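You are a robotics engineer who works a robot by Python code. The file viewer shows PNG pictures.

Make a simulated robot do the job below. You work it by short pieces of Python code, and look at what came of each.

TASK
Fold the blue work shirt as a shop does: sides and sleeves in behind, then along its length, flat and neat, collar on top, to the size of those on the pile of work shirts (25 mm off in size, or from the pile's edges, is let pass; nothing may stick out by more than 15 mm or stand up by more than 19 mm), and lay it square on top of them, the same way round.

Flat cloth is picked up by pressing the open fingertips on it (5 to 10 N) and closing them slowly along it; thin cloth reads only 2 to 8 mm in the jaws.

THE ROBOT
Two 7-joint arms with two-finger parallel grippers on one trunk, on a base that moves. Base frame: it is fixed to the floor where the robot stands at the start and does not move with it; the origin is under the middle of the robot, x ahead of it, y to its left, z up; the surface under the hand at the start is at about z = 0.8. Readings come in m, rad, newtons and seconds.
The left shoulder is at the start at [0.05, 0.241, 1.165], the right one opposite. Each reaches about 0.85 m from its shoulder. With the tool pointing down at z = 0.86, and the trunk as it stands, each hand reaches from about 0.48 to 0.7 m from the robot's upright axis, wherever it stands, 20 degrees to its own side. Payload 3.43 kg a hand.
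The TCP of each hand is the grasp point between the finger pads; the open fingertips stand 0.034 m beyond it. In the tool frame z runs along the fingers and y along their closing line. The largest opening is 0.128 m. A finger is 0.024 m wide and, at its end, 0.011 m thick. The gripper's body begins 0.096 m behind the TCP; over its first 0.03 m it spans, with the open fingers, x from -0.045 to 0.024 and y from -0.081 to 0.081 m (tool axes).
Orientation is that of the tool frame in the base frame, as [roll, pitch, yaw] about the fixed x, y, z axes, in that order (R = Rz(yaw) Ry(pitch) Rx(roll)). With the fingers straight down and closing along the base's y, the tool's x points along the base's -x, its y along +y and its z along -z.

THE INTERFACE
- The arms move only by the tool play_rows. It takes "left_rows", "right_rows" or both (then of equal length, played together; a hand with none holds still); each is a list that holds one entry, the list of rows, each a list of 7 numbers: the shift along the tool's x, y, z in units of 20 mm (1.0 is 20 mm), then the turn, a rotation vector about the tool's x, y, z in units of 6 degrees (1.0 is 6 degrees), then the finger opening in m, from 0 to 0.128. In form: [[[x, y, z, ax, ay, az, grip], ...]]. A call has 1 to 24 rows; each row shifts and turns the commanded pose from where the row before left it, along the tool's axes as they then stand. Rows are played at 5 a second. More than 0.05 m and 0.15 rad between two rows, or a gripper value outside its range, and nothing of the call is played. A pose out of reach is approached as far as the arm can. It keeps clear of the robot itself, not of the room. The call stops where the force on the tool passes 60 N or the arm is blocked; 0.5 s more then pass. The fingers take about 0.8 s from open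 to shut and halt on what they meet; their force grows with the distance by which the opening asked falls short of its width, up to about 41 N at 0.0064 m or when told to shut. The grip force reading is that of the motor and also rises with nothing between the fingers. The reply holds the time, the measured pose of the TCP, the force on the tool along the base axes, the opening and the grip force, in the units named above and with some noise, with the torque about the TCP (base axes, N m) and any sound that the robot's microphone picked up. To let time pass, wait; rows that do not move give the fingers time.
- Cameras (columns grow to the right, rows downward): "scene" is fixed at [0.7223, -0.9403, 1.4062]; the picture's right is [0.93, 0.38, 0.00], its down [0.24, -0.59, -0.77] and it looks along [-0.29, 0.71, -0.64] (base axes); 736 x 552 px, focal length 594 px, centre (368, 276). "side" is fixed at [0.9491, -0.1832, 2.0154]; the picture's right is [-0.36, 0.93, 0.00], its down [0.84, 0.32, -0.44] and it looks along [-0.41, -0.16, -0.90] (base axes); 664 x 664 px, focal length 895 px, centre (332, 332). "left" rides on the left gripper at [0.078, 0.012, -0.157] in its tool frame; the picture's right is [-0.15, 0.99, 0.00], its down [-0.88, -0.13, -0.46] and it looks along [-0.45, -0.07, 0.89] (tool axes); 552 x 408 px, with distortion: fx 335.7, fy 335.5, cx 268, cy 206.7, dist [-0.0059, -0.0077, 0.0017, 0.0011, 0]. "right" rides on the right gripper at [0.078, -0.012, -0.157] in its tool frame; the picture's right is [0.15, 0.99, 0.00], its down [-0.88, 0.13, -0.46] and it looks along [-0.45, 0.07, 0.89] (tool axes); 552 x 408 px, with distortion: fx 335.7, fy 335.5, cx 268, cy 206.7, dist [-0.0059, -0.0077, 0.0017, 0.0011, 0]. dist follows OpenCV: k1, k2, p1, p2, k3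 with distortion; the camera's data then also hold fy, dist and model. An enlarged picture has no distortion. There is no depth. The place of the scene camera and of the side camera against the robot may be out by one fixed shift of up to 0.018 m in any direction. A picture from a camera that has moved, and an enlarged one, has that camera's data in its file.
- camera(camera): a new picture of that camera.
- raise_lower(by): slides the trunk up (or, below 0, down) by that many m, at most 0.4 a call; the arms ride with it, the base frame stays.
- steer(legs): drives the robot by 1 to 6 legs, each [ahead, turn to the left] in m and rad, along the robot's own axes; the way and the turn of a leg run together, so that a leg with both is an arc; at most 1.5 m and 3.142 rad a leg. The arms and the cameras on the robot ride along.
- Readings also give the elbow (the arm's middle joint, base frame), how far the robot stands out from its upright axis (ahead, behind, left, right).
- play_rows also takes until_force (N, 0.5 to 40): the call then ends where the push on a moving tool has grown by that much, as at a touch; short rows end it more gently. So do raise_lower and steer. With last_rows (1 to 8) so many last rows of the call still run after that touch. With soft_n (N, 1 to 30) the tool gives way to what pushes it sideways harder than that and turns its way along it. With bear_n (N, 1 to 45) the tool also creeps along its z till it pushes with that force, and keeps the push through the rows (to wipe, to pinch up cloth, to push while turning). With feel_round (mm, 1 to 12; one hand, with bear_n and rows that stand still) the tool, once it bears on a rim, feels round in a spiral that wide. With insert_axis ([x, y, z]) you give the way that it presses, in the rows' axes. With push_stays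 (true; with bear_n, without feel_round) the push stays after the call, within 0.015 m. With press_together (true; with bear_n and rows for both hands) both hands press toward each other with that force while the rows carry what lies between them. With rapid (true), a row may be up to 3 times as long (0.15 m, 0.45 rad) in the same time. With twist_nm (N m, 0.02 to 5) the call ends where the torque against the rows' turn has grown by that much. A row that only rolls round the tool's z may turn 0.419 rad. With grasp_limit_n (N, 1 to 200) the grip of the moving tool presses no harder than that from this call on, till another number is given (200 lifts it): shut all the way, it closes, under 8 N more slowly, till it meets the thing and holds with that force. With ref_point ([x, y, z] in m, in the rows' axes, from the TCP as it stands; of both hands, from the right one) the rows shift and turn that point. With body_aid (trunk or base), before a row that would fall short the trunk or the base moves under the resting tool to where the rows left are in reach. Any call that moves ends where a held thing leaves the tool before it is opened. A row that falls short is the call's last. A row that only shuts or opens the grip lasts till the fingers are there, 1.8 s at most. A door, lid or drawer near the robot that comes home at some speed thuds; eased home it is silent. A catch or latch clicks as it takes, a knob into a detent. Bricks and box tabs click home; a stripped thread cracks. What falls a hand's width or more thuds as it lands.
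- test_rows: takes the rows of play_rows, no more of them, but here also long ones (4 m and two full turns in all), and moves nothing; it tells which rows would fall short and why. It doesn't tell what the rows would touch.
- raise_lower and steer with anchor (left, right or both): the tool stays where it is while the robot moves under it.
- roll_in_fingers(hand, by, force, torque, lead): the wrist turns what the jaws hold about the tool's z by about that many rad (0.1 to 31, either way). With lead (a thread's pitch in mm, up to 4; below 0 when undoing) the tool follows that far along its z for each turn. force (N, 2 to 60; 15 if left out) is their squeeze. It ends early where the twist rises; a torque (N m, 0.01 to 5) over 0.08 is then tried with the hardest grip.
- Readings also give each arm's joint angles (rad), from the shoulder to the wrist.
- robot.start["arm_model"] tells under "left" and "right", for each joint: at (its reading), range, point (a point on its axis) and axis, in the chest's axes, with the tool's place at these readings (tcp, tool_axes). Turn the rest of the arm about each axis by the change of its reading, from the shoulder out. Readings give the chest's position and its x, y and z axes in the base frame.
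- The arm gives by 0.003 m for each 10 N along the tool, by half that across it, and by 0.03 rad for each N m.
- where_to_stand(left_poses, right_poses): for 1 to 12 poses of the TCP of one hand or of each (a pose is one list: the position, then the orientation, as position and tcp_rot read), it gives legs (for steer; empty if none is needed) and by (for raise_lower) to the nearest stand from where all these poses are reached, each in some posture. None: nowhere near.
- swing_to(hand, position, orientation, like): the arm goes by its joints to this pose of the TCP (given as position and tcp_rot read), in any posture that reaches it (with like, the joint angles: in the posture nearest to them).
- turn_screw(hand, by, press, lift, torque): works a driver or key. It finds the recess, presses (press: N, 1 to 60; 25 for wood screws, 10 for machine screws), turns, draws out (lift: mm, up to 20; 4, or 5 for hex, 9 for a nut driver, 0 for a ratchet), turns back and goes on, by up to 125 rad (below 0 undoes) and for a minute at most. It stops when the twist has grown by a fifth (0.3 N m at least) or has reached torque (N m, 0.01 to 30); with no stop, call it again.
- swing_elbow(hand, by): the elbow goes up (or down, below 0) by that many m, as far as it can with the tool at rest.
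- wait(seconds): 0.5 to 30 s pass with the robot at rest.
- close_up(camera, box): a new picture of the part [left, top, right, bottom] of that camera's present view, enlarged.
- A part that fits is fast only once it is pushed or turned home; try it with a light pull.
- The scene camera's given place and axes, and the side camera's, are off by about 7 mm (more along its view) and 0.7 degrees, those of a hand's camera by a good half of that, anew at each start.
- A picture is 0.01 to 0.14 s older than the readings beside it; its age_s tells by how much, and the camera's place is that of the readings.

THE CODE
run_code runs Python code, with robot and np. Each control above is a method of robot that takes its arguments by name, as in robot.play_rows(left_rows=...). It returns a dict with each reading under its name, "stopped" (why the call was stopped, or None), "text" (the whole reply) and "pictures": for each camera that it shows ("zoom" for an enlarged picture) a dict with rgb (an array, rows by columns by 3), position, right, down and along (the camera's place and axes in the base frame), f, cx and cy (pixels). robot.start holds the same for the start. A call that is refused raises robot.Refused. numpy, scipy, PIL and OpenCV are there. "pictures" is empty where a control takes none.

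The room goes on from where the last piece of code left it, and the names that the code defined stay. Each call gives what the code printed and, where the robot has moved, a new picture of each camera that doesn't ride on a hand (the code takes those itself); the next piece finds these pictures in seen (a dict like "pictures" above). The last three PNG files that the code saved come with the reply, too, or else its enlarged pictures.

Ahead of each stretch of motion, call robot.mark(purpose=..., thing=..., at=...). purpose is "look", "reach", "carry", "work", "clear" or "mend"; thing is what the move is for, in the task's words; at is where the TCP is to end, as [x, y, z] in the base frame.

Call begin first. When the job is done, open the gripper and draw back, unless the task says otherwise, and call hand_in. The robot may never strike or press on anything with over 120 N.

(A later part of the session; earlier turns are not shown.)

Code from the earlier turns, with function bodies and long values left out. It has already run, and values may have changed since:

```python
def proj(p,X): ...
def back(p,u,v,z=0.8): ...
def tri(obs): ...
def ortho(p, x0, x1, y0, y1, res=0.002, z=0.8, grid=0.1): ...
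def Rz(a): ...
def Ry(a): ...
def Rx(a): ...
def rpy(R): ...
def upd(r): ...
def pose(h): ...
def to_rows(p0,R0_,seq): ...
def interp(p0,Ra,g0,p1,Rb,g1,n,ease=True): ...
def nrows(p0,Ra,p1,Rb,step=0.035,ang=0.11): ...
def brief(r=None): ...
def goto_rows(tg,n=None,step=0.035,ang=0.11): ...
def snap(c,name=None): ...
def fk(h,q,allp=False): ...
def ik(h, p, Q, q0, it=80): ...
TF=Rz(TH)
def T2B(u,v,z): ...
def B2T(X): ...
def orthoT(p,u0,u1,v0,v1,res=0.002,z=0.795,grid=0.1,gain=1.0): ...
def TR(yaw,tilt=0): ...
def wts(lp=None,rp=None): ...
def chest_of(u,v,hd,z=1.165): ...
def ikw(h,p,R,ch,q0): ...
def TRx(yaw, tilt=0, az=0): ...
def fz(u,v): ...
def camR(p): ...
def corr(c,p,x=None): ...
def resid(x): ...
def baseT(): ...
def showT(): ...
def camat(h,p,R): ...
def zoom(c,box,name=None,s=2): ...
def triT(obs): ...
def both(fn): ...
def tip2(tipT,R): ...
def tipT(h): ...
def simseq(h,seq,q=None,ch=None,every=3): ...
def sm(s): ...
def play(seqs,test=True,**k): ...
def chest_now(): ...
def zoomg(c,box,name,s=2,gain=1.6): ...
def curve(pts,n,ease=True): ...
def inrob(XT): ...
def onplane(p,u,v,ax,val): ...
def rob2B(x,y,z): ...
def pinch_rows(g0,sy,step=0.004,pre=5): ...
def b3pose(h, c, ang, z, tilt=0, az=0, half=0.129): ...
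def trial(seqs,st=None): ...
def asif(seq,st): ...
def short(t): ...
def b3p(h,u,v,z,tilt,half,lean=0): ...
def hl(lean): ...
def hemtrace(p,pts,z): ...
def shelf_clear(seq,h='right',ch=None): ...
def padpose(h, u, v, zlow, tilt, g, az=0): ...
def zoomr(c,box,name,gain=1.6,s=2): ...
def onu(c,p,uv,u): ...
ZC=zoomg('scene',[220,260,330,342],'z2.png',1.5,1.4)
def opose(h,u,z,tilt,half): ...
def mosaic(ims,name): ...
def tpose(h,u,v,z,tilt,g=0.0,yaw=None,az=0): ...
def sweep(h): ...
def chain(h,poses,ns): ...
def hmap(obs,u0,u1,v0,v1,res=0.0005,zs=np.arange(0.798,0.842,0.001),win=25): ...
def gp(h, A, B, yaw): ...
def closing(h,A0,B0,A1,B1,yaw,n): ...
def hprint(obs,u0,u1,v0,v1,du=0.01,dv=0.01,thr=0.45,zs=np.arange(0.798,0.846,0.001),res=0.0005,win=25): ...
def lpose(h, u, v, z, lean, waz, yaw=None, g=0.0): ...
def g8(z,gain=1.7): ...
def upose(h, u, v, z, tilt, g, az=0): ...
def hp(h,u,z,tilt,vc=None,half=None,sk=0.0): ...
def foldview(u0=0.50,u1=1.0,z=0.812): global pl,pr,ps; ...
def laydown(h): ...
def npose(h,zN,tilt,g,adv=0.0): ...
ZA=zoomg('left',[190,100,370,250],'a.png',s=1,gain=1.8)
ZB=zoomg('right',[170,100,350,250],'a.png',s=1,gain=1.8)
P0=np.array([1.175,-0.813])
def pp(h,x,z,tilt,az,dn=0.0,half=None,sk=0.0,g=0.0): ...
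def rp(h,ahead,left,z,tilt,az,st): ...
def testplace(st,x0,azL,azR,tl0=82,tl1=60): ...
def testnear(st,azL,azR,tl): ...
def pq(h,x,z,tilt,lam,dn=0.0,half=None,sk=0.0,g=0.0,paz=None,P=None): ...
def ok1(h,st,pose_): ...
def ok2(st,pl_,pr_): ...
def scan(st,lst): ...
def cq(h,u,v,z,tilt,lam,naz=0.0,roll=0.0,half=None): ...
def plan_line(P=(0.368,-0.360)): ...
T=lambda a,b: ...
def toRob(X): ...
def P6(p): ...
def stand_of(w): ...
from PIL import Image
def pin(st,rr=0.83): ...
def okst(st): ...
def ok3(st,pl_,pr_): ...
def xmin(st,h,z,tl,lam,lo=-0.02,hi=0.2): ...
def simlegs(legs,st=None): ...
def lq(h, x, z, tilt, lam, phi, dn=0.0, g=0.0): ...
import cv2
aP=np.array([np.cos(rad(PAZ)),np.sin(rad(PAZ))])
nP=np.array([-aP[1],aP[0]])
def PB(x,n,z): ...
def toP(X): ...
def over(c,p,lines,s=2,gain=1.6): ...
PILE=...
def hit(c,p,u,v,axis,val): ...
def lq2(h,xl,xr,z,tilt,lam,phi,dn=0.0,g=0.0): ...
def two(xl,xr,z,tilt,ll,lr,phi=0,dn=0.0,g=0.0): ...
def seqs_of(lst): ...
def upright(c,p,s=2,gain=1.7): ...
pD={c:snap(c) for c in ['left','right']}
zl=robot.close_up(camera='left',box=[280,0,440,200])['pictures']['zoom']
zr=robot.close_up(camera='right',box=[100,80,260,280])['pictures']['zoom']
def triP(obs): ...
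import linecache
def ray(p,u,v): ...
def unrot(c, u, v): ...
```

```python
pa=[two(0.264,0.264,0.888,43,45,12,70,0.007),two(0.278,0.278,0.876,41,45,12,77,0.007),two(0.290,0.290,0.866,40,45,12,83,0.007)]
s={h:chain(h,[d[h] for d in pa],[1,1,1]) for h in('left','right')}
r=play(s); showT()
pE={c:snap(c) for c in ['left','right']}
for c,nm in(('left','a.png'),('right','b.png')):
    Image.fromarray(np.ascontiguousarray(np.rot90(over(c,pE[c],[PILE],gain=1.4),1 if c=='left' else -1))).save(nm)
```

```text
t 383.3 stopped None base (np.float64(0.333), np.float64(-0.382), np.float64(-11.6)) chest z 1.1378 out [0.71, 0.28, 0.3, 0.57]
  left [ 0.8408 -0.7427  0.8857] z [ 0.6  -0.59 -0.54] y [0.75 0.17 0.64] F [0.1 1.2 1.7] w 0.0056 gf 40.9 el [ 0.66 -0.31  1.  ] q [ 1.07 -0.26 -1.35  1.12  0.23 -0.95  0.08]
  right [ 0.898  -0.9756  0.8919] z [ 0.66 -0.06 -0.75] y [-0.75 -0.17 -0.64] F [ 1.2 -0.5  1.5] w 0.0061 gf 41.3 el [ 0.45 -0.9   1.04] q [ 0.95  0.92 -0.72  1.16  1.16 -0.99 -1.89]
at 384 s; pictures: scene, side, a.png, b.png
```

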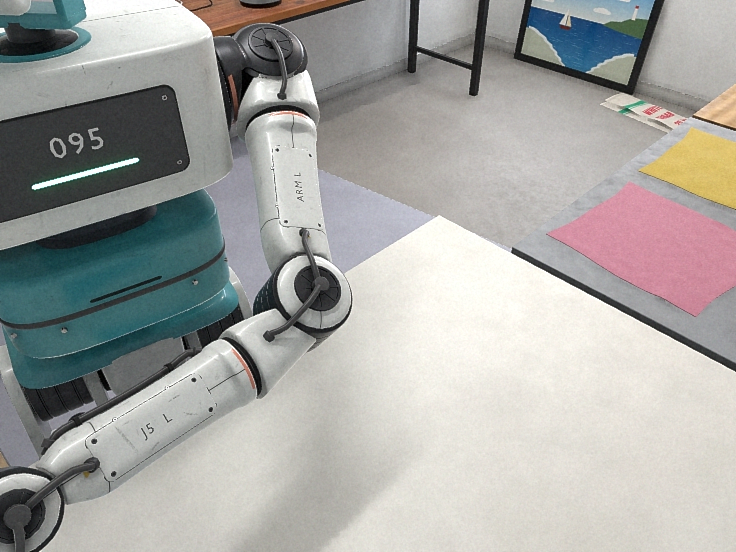

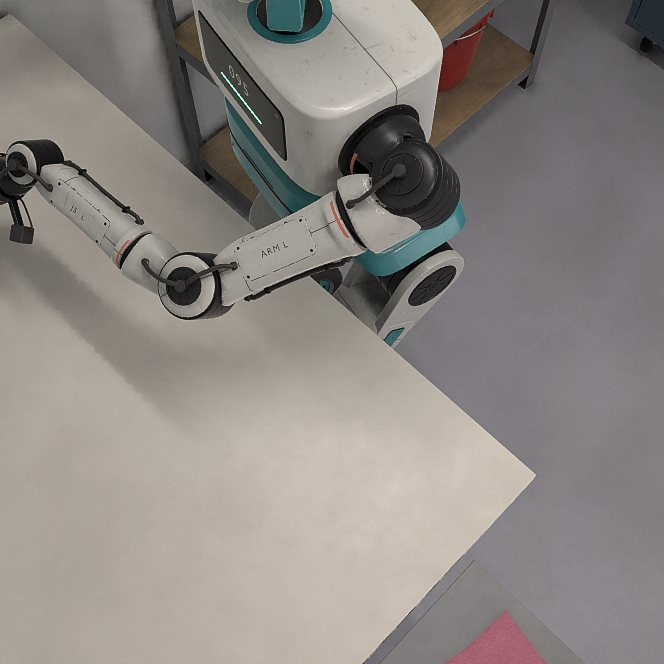

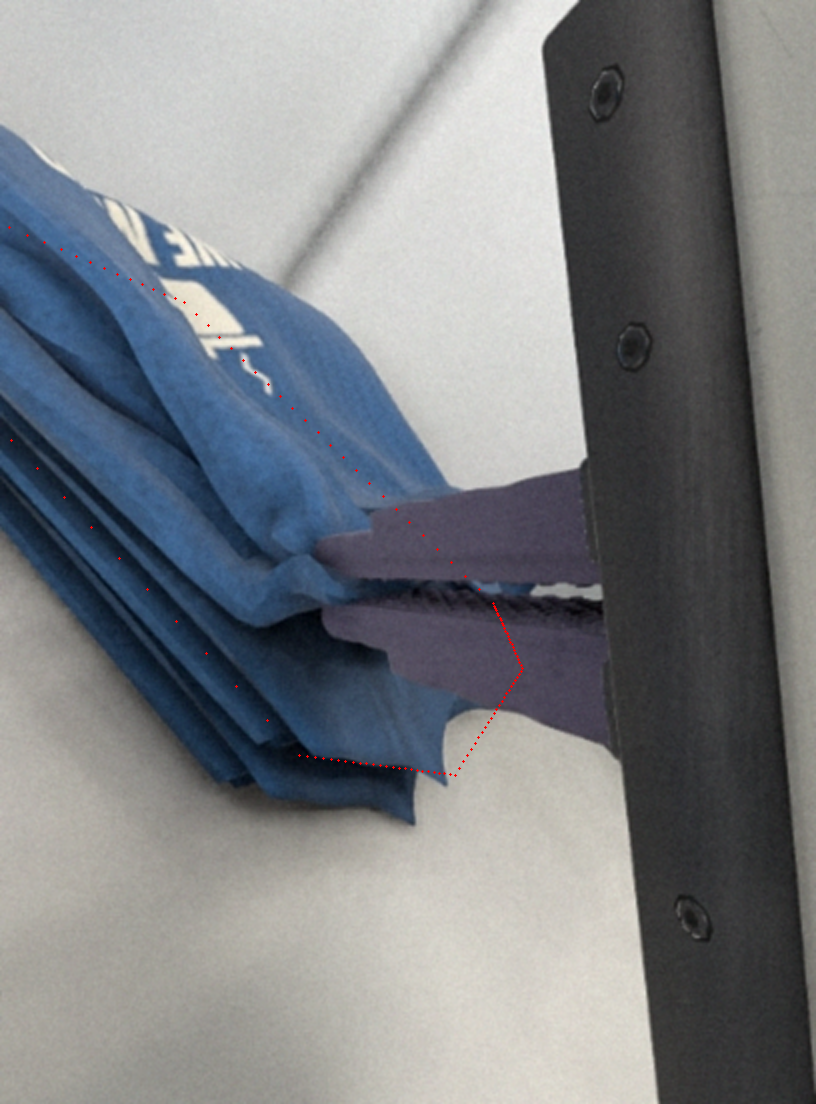

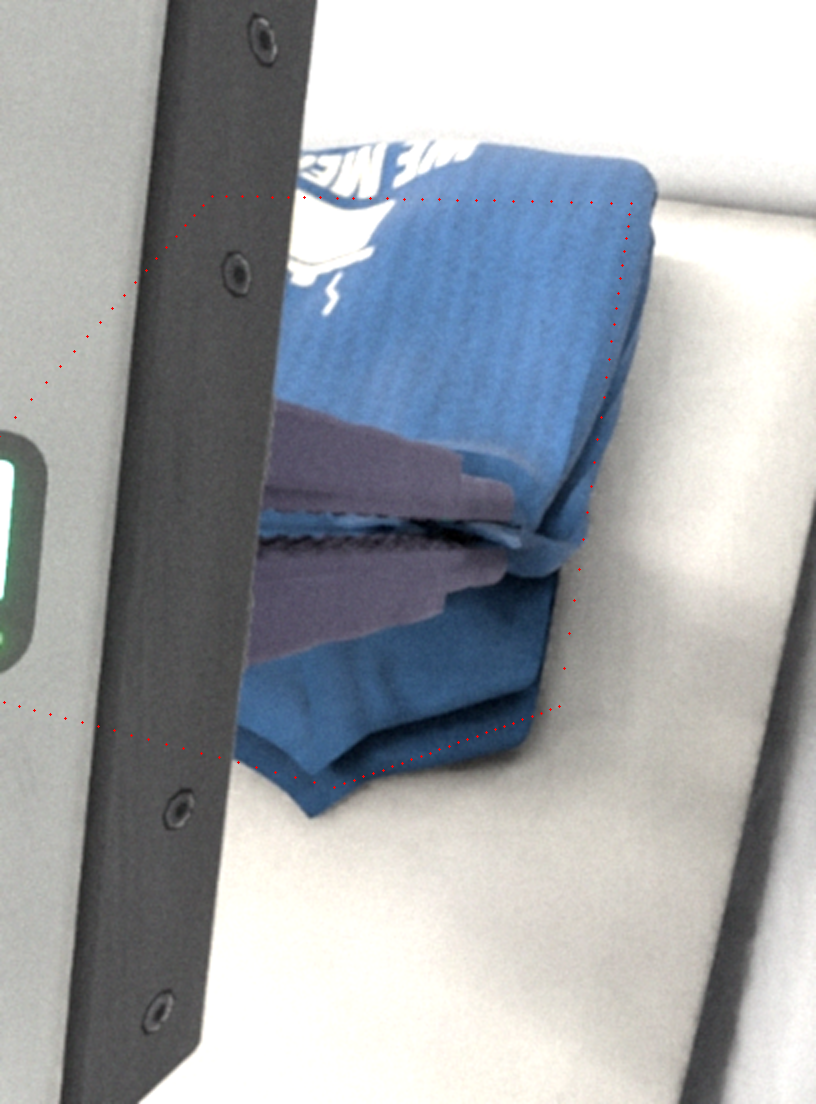

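```python
def rpx(c,u,v): return (c,pE[c],*unrot(c,u,v))
for nm,a,b in[('lid tip',(261,342),(373,249)),('pot corner',(197,281),(394,202)),('steam end',(270,392),(326,313)),('E',(176,264),(395,185))]:
    print(nm,triP([rpx('left',*a),rpx('right',*b)]))
zl2=robot.close_up(camera='left',box=[300,0,500,200])['pictures']['zoom']; zr2=robot.close_up(camera='right',box=[50,70,250,270])['pictures']['zoom']
for c,z,nm in(('left',zl2,'a.png'),('right',zr2,'b.png')):
    im=Image.fromarray(np.clip(z['rgb']*1.4,0,255).astype(np.uint8)); im.resize((im.width*2,im.height*2),Image.BICUBIC).save(nm); print(im.size)
```

```text
lid tip (array([ 0.137, -0.028,  0.869]), [[0.3, 0.0], [0.4, -0.0]])
pot corner (array([ 0.088, -0.024,  0.868]), [[-1.1, -0.2], [-1.3, 0.1]])
steam end (array([ 0.167, -0.012,  0.856]), [[-0.7, -0.1], [-0.8, 0.0]])
E (array([ 0.073, -0.02 ,  0.869]), [[-0.0, -0.0], [-0.1, 0.0]])
(552, 411)
(552, 411)
at 384 s; pictures: a.png, b.png
```

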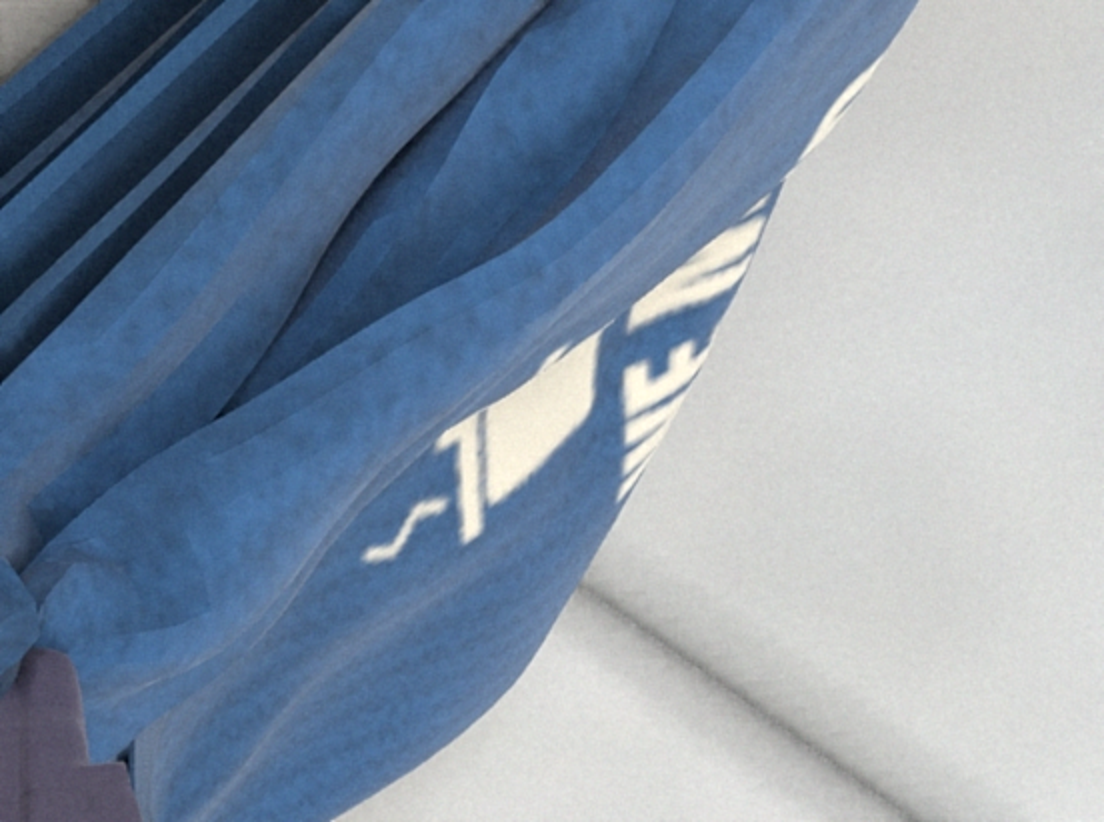

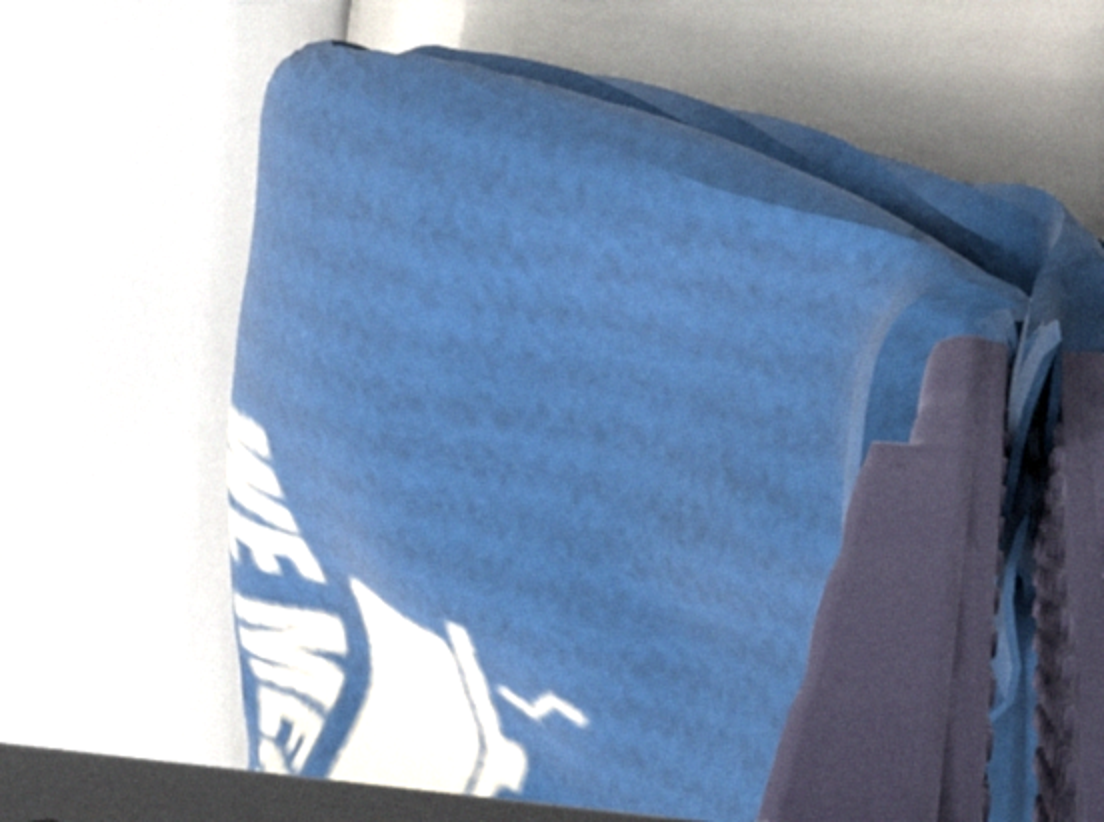

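```python
ks=sorted([k for k in linecache.cache if k.startswith('code')],key=lambda k:int(k[4:]))
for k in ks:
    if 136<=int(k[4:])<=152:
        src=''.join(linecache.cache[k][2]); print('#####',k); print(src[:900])
def ispic(v): return isinstance(v,dict) and 'rgb' in v
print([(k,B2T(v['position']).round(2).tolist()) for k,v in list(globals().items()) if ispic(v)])
```

```text
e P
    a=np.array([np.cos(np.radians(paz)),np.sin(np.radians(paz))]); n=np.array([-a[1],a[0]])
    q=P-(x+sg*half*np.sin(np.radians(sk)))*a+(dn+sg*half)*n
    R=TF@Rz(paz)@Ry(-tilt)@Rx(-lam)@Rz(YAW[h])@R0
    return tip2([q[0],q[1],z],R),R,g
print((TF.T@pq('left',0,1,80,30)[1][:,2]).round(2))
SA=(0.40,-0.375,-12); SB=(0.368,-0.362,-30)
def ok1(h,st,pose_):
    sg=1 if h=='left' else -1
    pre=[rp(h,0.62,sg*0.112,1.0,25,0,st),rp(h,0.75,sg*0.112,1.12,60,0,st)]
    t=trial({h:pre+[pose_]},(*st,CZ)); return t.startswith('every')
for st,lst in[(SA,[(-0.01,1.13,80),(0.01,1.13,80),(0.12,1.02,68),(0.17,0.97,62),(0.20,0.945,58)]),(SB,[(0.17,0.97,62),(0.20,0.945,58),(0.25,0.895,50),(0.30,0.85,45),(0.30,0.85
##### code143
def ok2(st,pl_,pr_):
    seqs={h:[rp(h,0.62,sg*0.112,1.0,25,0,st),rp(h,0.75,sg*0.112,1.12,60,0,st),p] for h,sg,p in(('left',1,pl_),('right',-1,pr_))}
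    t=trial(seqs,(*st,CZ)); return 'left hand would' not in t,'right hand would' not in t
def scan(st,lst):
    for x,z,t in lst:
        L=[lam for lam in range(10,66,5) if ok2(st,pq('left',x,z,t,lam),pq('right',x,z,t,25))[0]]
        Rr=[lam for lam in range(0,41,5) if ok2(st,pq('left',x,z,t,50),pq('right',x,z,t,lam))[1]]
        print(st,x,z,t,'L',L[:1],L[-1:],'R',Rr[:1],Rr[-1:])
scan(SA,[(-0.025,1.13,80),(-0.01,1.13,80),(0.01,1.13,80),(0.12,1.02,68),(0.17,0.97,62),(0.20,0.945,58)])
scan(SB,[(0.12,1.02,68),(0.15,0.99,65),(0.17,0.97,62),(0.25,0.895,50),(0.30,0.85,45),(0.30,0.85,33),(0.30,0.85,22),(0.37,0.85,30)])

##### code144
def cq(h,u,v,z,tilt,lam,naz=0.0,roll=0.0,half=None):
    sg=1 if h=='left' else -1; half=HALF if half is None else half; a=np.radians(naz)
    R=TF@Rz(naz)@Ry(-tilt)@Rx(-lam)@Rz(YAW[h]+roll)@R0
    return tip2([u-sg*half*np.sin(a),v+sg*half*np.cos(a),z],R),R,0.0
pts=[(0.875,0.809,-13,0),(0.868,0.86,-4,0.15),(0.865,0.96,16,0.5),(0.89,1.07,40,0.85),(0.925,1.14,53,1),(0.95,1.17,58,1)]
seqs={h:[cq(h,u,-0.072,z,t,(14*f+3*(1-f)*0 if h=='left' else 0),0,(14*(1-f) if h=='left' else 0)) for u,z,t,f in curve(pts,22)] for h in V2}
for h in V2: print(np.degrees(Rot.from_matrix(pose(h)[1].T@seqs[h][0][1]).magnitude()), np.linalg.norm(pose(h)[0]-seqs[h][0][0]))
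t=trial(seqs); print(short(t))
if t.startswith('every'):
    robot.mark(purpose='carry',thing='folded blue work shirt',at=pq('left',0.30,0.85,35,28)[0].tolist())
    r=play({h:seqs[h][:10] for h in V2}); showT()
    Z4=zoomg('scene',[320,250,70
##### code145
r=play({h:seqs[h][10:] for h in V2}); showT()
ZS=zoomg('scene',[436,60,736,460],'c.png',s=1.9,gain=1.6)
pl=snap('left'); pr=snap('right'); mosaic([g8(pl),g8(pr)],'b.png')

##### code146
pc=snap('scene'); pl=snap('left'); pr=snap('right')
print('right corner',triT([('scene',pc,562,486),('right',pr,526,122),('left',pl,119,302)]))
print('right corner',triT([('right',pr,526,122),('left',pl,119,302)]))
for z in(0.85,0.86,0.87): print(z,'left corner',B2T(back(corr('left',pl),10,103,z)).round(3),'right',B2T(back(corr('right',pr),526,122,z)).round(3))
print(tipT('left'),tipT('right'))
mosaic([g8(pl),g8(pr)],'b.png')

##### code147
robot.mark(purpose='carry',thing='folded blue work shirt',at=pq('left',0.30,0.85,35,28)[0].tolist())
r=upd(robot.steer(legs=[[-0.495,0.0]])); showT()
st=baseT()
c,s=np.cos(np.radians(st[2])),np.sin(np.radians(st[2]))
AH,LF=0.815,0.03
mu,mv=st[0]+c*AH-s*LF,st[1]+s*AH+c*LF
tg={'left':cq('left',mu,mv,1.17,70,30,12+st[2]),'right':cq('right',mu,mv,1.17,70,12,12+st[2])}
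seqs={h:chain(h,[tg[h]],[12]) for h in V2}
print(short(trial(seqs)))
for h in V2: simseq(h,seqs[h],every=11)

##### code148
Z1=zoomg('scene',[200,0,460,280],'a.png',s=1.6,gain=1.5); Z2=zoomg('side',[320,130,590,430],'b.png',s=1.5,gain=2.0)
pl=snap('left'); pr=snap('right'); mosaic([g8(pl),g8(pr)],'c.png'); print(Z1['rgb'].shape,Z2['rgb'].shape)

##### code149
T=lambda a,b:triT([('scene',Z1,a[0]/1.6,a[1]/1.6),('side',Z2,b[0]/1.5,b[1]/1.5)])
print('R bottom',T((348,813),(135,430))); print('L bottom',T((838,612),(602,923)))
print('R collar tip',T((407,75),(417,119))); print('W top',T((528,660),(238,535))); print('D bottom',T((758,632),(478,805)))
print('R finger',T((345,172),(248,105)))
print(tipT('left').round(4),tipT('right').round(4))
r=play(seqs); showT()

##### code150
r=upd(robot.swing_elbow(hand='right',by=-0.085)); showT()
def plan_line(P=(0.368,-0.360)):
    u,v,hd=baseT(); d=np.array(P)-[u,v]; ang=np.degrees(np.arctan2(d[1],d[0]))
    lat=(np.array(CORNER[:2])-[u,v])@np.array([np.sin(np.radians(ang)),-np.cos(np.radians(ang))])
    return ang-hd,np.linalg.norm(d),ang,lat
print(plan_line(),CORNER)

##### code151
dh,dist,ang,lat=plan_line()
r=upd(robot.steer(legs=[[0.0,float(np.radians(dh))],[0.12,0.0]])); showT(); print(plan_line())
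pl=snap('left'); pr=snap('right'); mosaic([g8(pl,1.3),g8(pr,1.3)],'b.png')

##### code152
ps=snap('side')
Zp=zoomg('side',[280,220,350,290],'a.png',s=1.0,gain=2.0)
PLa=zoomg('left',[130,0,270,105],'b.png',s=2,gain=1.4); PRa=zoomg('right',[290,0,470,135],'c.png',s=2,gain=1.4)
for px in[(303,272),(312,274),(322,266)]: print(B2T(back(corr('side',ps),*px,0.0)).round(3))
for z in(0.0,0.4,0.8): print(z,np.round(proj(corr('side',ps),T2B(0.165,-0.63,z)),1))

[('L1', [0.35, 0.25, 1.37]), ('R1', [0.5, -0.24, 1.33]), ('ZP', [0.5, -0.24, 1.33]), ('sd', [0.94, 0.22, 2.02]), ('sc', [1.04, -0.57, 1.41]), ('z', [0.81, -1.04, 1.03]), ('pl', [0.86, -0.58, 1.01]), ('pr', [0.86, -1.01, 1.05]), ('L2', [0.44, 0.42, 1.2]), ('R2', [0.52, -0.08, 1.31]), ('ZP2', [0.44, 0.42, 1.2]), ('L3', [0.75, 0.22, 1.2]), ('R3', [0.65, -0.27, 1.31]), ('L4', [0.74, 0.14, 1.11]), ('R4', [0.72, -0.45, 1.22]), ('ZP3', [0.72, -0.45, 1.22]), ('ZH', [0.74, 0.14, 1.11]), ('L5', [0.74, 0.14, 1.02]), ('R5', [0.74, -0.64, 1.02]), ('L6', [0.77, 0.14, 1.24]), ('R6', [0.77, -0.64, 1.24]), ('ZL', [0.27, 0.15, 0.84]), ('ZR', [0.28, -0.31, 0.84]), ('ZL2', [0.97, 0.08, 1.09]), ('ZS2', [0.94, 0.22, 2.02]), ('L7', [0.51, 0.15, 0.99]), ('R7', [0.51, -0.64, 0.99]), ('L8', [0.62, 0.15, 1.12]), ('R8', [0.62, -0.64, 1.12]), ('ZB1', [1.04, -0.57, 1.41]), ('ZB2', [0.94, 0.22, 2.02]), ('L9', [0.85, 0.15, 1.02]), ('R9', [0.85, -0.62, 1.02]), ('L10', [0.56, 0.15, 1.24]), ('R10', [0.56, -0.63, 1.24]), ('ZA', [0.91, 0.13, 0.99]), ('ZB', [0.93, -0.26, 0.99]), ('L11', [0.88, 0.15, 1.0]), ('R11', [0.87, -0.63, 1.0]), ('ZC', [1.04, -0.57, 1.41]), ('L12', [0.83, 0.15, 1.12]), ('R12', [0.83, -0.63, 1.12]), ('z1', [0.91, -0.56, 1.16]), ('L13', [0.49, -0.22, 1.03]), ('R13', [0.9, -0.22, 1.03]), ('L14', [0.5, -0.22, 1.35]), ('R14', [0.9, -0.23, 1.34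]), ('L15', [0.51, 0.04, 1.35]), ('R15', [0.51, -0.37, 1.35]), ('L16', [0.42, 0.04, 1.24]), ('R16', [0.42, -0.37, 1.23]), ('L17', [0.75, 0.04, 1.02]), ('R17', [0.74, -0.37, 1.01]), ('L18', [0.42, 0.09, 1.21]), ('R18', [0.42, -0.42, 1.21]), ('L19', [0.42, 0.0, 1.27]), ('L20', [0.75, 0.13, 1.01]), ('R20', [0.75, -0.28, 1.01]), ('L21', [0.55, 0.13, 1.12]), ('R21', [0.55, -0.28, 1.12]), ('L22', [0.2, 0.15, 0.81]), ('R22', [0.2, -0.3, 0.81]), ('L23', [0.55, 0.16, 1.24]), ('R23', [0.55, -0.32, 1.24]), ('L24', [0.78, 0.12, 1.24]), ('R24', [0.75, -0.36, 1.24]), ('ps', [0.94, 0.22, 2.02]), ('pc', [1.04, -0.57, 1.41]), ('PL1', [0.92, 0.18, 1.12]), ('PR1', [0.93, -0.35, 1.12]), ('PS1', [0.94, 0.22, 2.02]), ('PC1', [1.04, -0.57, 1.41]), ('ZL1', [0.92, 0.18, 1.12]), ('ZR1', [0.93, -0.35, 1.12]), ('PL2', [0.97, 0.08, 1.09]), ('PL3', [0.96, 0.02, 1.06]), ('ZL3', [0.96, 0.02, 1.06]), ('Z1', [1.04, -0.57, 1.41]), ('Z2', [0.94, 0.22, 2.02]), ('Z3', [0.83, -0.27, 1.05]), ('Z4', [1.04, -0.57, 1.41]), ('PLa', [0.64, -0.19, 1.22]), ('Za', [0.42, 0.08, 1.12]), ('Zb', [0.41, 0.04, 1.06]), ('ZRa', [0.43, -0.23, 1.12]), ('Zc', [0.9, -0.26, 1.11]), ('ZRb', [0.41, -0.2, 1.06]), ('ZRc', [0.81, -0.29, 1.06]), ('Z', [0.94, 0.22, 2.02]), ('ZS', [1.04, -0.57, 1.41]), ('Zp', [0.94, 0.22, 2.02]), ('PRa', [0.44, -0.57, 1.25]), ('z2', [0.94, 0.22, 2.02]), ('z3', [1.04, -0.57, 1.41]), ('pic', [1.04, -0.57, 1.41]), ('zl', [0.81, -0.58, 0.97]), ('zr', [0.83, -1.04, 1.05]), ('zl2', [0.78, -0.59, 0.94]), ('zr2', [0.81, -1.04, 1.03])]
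at 384 s; pictures: none, as the robot has not moved
```

```python
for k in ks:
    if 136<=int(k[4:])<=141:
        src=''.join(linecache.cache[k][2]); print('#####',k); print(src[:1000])
Image.fromarray(np.clip(ZC['rgb']*1.6,0,255).astype(np.uint8)).resize((1104,828)).save('a.png')
mosaic([g8(ZA),g8(ZB)],'b.png')
```

```text
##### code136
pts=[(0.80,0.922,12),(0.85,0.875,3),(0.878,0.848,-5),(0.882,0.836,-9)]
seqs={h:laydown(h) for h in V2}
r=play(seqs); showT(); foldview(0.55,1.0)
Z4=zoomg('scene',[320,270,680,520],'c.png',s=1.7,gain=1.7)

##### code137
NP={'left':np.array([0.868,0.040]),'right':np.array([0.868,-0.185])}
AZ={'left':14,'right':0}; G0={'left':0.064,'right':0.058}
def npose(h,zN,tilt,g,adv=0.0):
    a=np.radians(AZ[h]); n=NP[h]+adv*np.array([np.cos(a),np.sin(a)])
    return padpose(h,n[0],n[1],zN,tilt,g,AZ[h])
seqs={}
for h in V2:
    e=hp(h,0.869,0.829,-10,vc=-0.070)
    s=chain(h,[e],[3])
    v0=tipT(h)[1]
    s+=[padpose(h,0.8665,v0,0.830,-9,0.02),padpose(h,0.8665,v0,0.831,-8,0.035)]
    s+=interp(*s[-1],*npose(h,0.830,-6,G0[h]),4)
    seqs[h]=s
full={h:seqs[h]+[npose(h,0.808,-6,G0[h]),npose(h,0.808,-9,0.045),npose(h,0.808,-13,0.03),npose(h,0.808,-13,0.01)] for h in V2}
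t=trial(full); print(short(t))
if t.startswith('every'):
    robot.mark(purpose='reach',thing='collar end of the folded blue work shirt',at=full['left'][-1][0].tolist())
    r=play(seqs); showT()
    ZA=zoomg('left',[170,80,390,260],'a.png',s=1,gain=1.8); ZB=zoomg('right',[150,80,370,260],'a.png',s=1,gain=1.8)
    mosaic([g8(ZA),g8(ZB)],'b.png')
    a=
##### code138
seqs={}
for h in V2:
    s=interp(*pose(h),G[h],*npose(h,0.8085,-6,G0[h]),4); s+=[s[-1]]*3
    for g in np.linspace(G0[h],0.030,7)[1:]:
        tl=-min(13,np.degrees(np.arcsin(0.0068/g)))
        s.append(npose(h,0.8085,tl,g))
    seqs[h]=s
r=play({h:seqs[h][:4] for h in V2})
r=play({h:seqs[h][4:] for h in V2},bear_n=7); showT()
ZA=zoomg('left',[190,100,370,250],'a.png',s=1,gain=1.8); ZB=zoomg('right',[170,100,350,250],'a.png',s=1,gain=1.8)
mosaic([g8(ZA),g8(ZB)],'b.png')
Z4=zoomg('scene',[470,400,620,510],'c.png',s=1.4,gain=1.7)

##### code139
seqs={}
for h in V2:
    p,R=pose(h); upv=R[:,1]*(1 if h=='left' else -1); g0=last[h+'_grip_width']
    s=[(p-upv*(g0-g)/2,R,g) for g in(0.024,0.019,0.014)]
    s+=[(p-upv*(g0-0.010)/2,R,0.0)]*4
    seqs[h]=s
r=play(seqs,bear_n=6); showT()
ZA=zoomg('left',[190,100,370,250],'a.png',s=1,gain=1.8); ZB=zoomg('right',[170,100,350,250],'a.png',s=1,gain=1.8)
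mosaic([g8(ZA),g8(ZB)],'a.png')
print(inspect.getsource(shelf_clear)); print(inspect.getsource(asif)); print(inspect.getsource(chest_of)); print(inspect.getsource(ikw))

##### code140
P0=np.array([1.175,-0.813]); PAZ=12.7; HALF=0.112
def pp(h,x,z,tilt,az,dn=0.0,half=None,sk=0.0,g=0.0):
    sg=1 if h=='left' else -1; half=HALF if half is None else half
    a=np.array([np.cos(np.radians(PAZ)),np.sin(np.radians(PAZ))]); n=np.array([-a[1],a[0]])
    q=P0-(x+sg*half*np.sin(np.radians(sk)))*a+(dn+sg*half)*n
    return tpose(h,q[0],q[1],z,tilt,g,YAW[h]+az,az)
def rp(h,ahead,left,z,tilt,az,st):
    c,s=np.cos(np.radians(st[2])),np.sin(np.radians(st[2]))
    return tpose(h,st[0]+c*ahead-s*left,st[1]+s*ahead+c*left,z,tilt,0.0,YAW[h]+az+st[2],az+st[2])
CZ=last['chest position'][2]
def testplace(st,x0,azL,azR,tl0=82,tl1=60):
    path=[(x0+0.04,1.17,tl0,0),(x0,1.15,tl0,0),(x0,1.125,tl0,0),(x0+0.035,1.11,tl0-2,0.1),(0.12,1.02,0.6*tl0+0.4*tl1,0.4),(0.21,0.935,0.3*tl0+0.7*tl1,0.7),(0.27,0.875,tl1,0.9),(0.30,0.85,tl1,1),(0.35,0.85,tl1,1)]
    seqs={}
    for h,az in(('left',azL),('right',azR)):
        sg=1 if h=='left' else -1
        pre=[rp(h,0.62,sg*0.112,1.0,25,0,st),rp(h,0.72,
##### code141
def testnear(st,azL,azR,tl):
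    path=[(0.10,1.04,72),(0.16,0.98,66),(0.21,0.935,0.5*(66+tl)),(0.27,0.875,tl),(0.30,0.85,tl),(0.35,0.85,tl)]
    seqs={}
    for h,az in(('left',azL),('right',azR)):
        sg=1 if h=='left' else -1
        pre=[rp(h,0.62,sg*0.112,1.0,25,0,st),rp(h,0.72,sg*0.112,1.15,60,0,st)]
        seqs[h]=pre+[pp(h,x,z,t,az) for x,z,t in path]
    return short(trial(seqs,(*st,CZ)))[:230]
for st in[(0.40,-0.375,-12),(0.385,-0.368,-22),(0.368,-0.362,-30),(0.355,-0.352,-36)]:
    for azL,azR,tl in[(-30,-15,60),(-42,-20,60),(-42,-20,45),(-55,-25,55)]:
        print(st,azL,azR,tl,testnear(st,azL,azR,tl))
at 384 s; pictures: a.png, b.png
```

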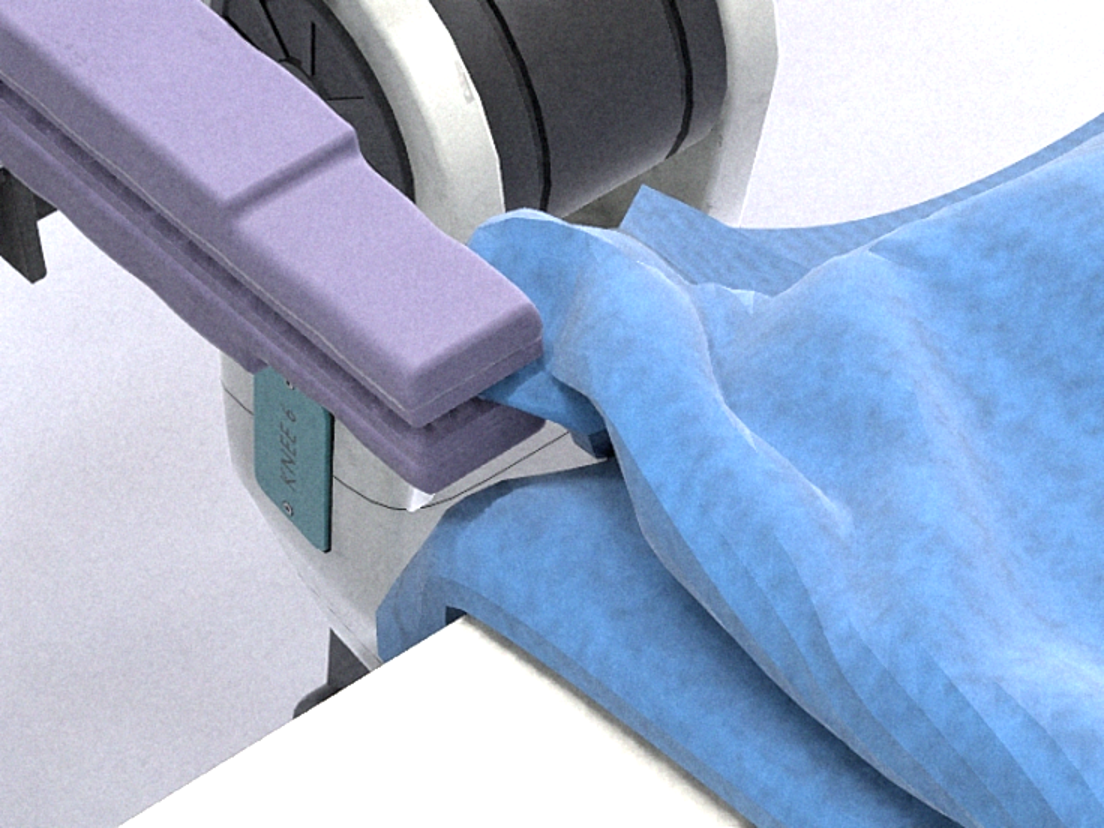

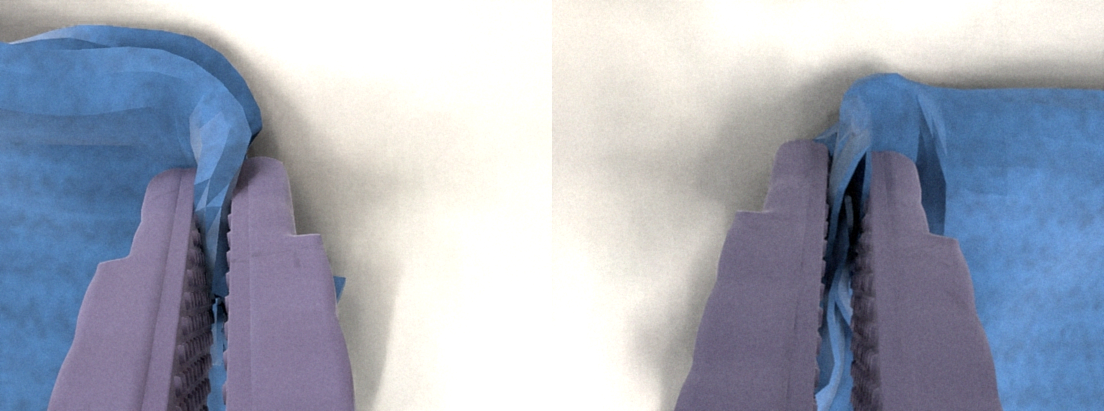

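```python
for n in(-0.09,-0.125): print('right skyline',[hit('left',zl2,u/2,v/2,1,n)[[0,2]].tolist() for u,v in[(335,820),(430,745),(515,680),(550,625),(620,500)]])
for n in(0.11,0.135):
    print('left top edge',[hit('left',zl2,u/2,v/2,1,n)[[0,2]].tolist() for u,v in[(100,490),(220,415),(400,305),(540,235),(650,120),(750,0)]])
    print('left low top',[hit('left',zl2,u/2,v/2,1,n)[[0,2]].tolist() for u,v in[(215,415),(330,240),(430,120),(545,5)]])
    print('left low bottom',[hit('left',zl2,u/2,v/2,1,n)[[0,2]].tolist() for u,v in[(0,380),(180,200),(370,5)]])
for z in(0.84,0.86,0.88): print(z,'right edge',[hit('right',zr2,u/2,v/2,2,z)[:2].tolist() for u,v in[(275,75),(335,42),(430,48),(640,105),(830,185),(750,112),(960,183)]])
def orthoP(c,p,z,x0=-0.06,x1=0.42,n0=-0.2,n1=0.2,res=0.0006,gain=1.6,grid=0.05):
    xs=np.arange(x0,x1,res); ns=np.arange(n1,n0,-res); X,N=np.meshgrid(xs,ns,indexing='ij')
    q=P0[None,None]-X[...,None]*aP+N[...,None]*nP
    W=np.concatenate([q,np.full(X.shape+(1,),z)],-1)@TF.T
    uv=proj(corr(c,p),W).astype(np.float32)
    im=np.clip(cv2.remap(p['rgb'],uv[...,0],uv[...,1],cv2.INTER_LINEAR)*gain,0,255).astype(np.uint8)
    if grid:
        for x in np.arange(np.ceil(x0/grid)*grid,x1,grid):
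            for n in np.arange(np.ceil(n0/grid)*grid,n1,grid): cv2.circle(im,(int((n1-n)/res),int((x-x0)/res)),1,(255,255,0),-1)
        pts=np.array([[(n1-n)/res,(x-x0)/res] for x,n,_ in PILE[0]]).astype(np.int32); cv2.polylines(im,[pts],True,(255,0,0),1)
    return im
print(np.allclose(T2B(1,2,3),TF@np.array([1,2,3])))
mosaic([orthoP('left',pE['left'],0.865),orthoP('right',pE['right'],0.865)],'a.png')
```

```text
right skyline [[0.199, 0.886], [0.162, 0.891], [0.129, 0.896], [0.107, 0.893], [0.058, 0.882]]
right skyline [[0.187, 0.881], [0.147, 0.887], [0.11, 0.893], [0.087, 0.889], [0.033, 0.877]]
left top edge [[0.25, 0.848], [0.227, 0.853], [0.192, 0.862], [0.167, 0.871], [0.137, 0.87], [0.105, 0.867]]
left low top [[0.228, 0.853], [0.189, 0.845], [0.159, 0.841], [0.127, 0.841]]
left low bottom [[0.246, 0.821], [0.199, 0.819], [0.145, 0.816]]
left top edge [[0.261, 0.86], [0.241, 0.865], [0.211, 0.872], [0.189, 0.879], [0.163, 0.879], [0.135, 0.877]]
left low top [[0.242, 0.864], [0.208, 0.857], [0.182, 0.854], [0.154, 0.853]]
left low bottom [[0.257, 0.836], [0.217, 0.835], [0.17, 0.832]]
0.84 right edge [[-0.017, -0.14], [0.018, -0.151], [0.067, -0.152], [0.153, -0.145], [0.213, -0.135], [0.188, -0.146], [0.246, -0.139]]
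0.86 right edge [[0.029, -0.14], [0.06, -0.15], [0.103, -0.15], [0.18, -0.144], [0.234, -0.135], [0.212, -0.145], [0.263, -0.138]]
0.88 right edge [[0.074, -0.14], [0.102, -0.148], [0.14, -0.149], [0.208, -0.143], [0.256, -0.135], [0.236, -0.144], [0.281, -0.138]]
True
at 384 s; pictures: a.png
```

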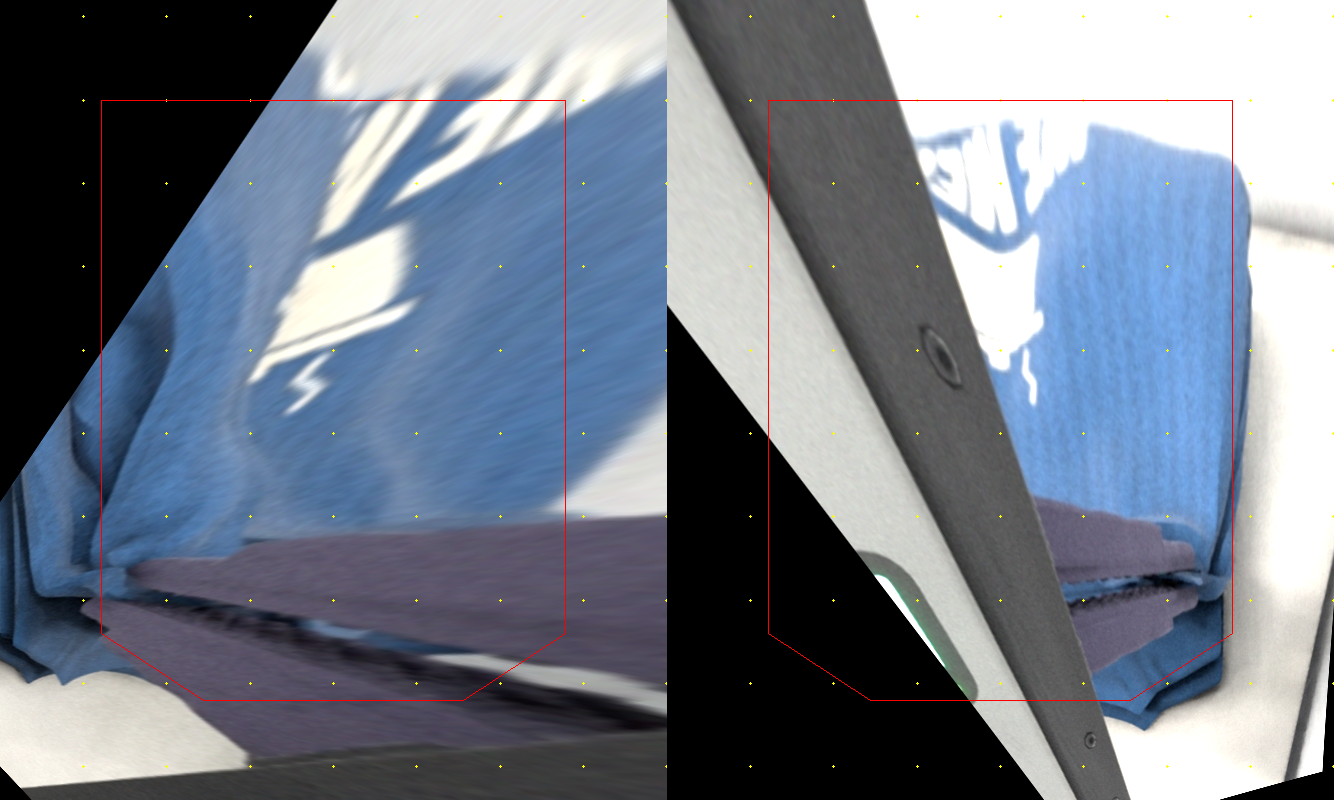

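```python
def zadj(d,dz): return {h:(d[h][0]+[0,0,dz[h]],d[h][1],d[h][2]) for h in d}
dz={'left':0.002,'right':-0.002}
a=zadj(two(0.295,0.292,0.856,45,46,12,90,0.007),dz); b=zadj(two(0.298,0.294,0.849,50,48,12,90,0.007),dz); c_=zadj(two(0.299,0.294,0.846,53,50,12,90,0.007),dz)
s1={h:[a[h],b[h],c_[h]] for h in a}
def shiftP(p,dx,dn_,dz_=0.0,g=None): return (p[0]+TF@np.r_[-dx*aP+dn_*nP,dz_],p[1],p[2] if g is None else g)
s2={}
for h in a:
    e=shiftP(c_[h],0,0,0,0.02); D=(0.052,0.042) if h=='left' else (0.068,-0.008)
    s2[h]=[e,e]+[shiftP(e,D[0]*f,D[1]*f,dz_) for f,dz_ in[(0.15,0),(0.35,-0.001),(0.58,-0.002),(0.8,-0.002),(1.0,0.0)]]
print(short(trial({h:s1[h]+s2[h] for h in a})))
def lowest(p):
    P_,R,g=p; pts=[]
    for x in(-0.045,0.024):
        for y in(-0.081,0.081):
            for z in(-0.096,-0.126): pts.append(P_+R@[x,y,z])
    tip=[P_+R@[x,y,0.034] for x in(-0.012,0.012) for y in(-(max(g,0.006)/2+0.011),max(g,0.006)/2+0.011)]
    return toP(min(pts,key=lambda q:q[2])).round(3),toP(min(tip,key=lambda q:q[2])).round(3)
for h in a: print(h,lowest(s1[h][-1]),lowest(s2[h][4]))
```

```text
every row is in reach
left (array([0.405, 0.234, 0.823]), array([0.306, 0.126, 0.831])) (array([0.435, 0.258, 0.821]), array([0.34 , 0.151, 0.824]))
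right (array([ 0.431, -0.034,  0.85 ]), array([ 0.295, -0.093,  0.831])) (array([ 0.471, -0.038,  0.848]), array([ 0.339, -0.098,  0.824]))
at 384 s; pictures: scene, side
```

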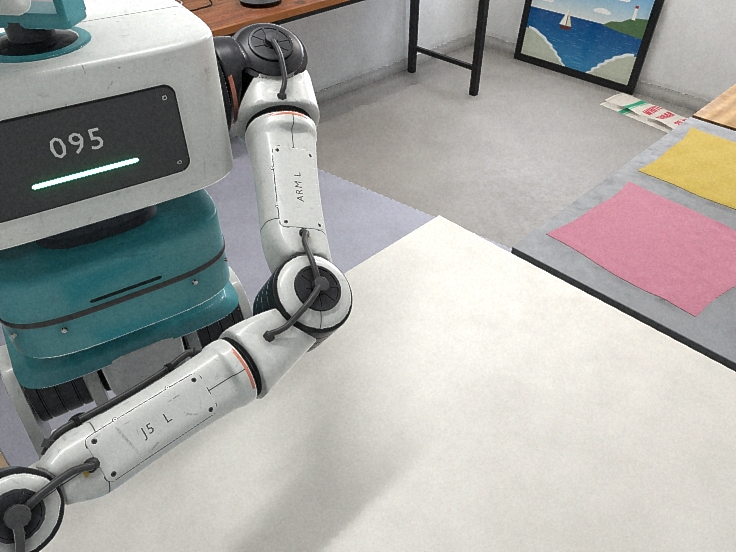

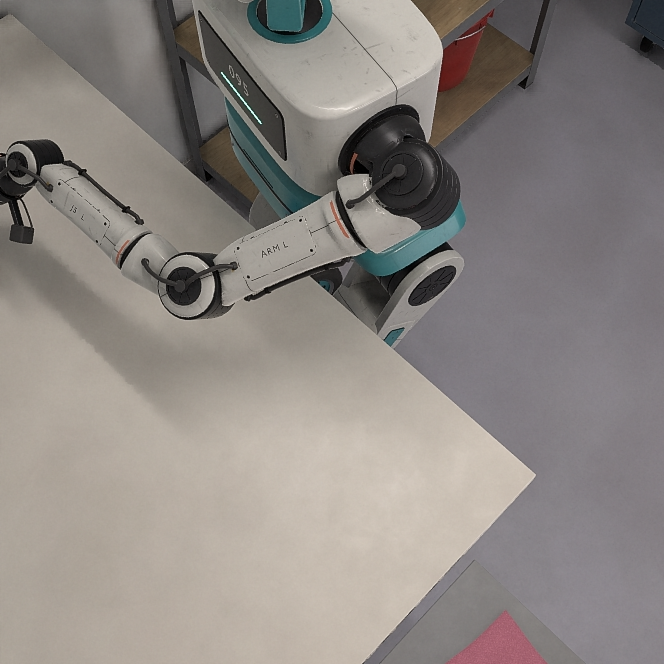

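```python
r=play(s1); showT()
pF={c:snap(c) for c in ['left','right']}
for c,nm in(('left','a.png'),('right','b.png')):
    Image.fromarray(np.ascontiguousarray(np.rot90(over(c,pF[c],[PILE],gain=1.4),1 if c=='left' else -1))).save(nm)
```

```text
t 384.7 stopped None base (np.float64(0.333), np.float64(-0.382), np.float64(-11.6)) chest z 1.1379 out [0.7, 0.28, 0.3, 0.59]
  left [ 0.8287 -0.7417  0.8661] z [ 0.68 -0.64 -0.37] y [0.58 0.14 0.8 ] F [0.5 2.1 8.9] w 0.0056 gf 41.7 el [ 0.65 -0.29  0.97] q [ 0.98 -0.23 -1.48  1.16 -0.13 -0.87  0.22]
  right [ 0.8891 -0.9774  0.8712] z [ 0.81 -0.04 -0.58] y [-0.58 -0.13 -0.8 ] F [-0.9  1.9  9.2] w 0.0061 gf 41.1 el [ 0.4  -0.9   1.01] q [ 0.7   1.   -0.62  1.26  1.27 -0.64 -1.92]
at 385 s; pictures: scene, side, a.png, b.png
```

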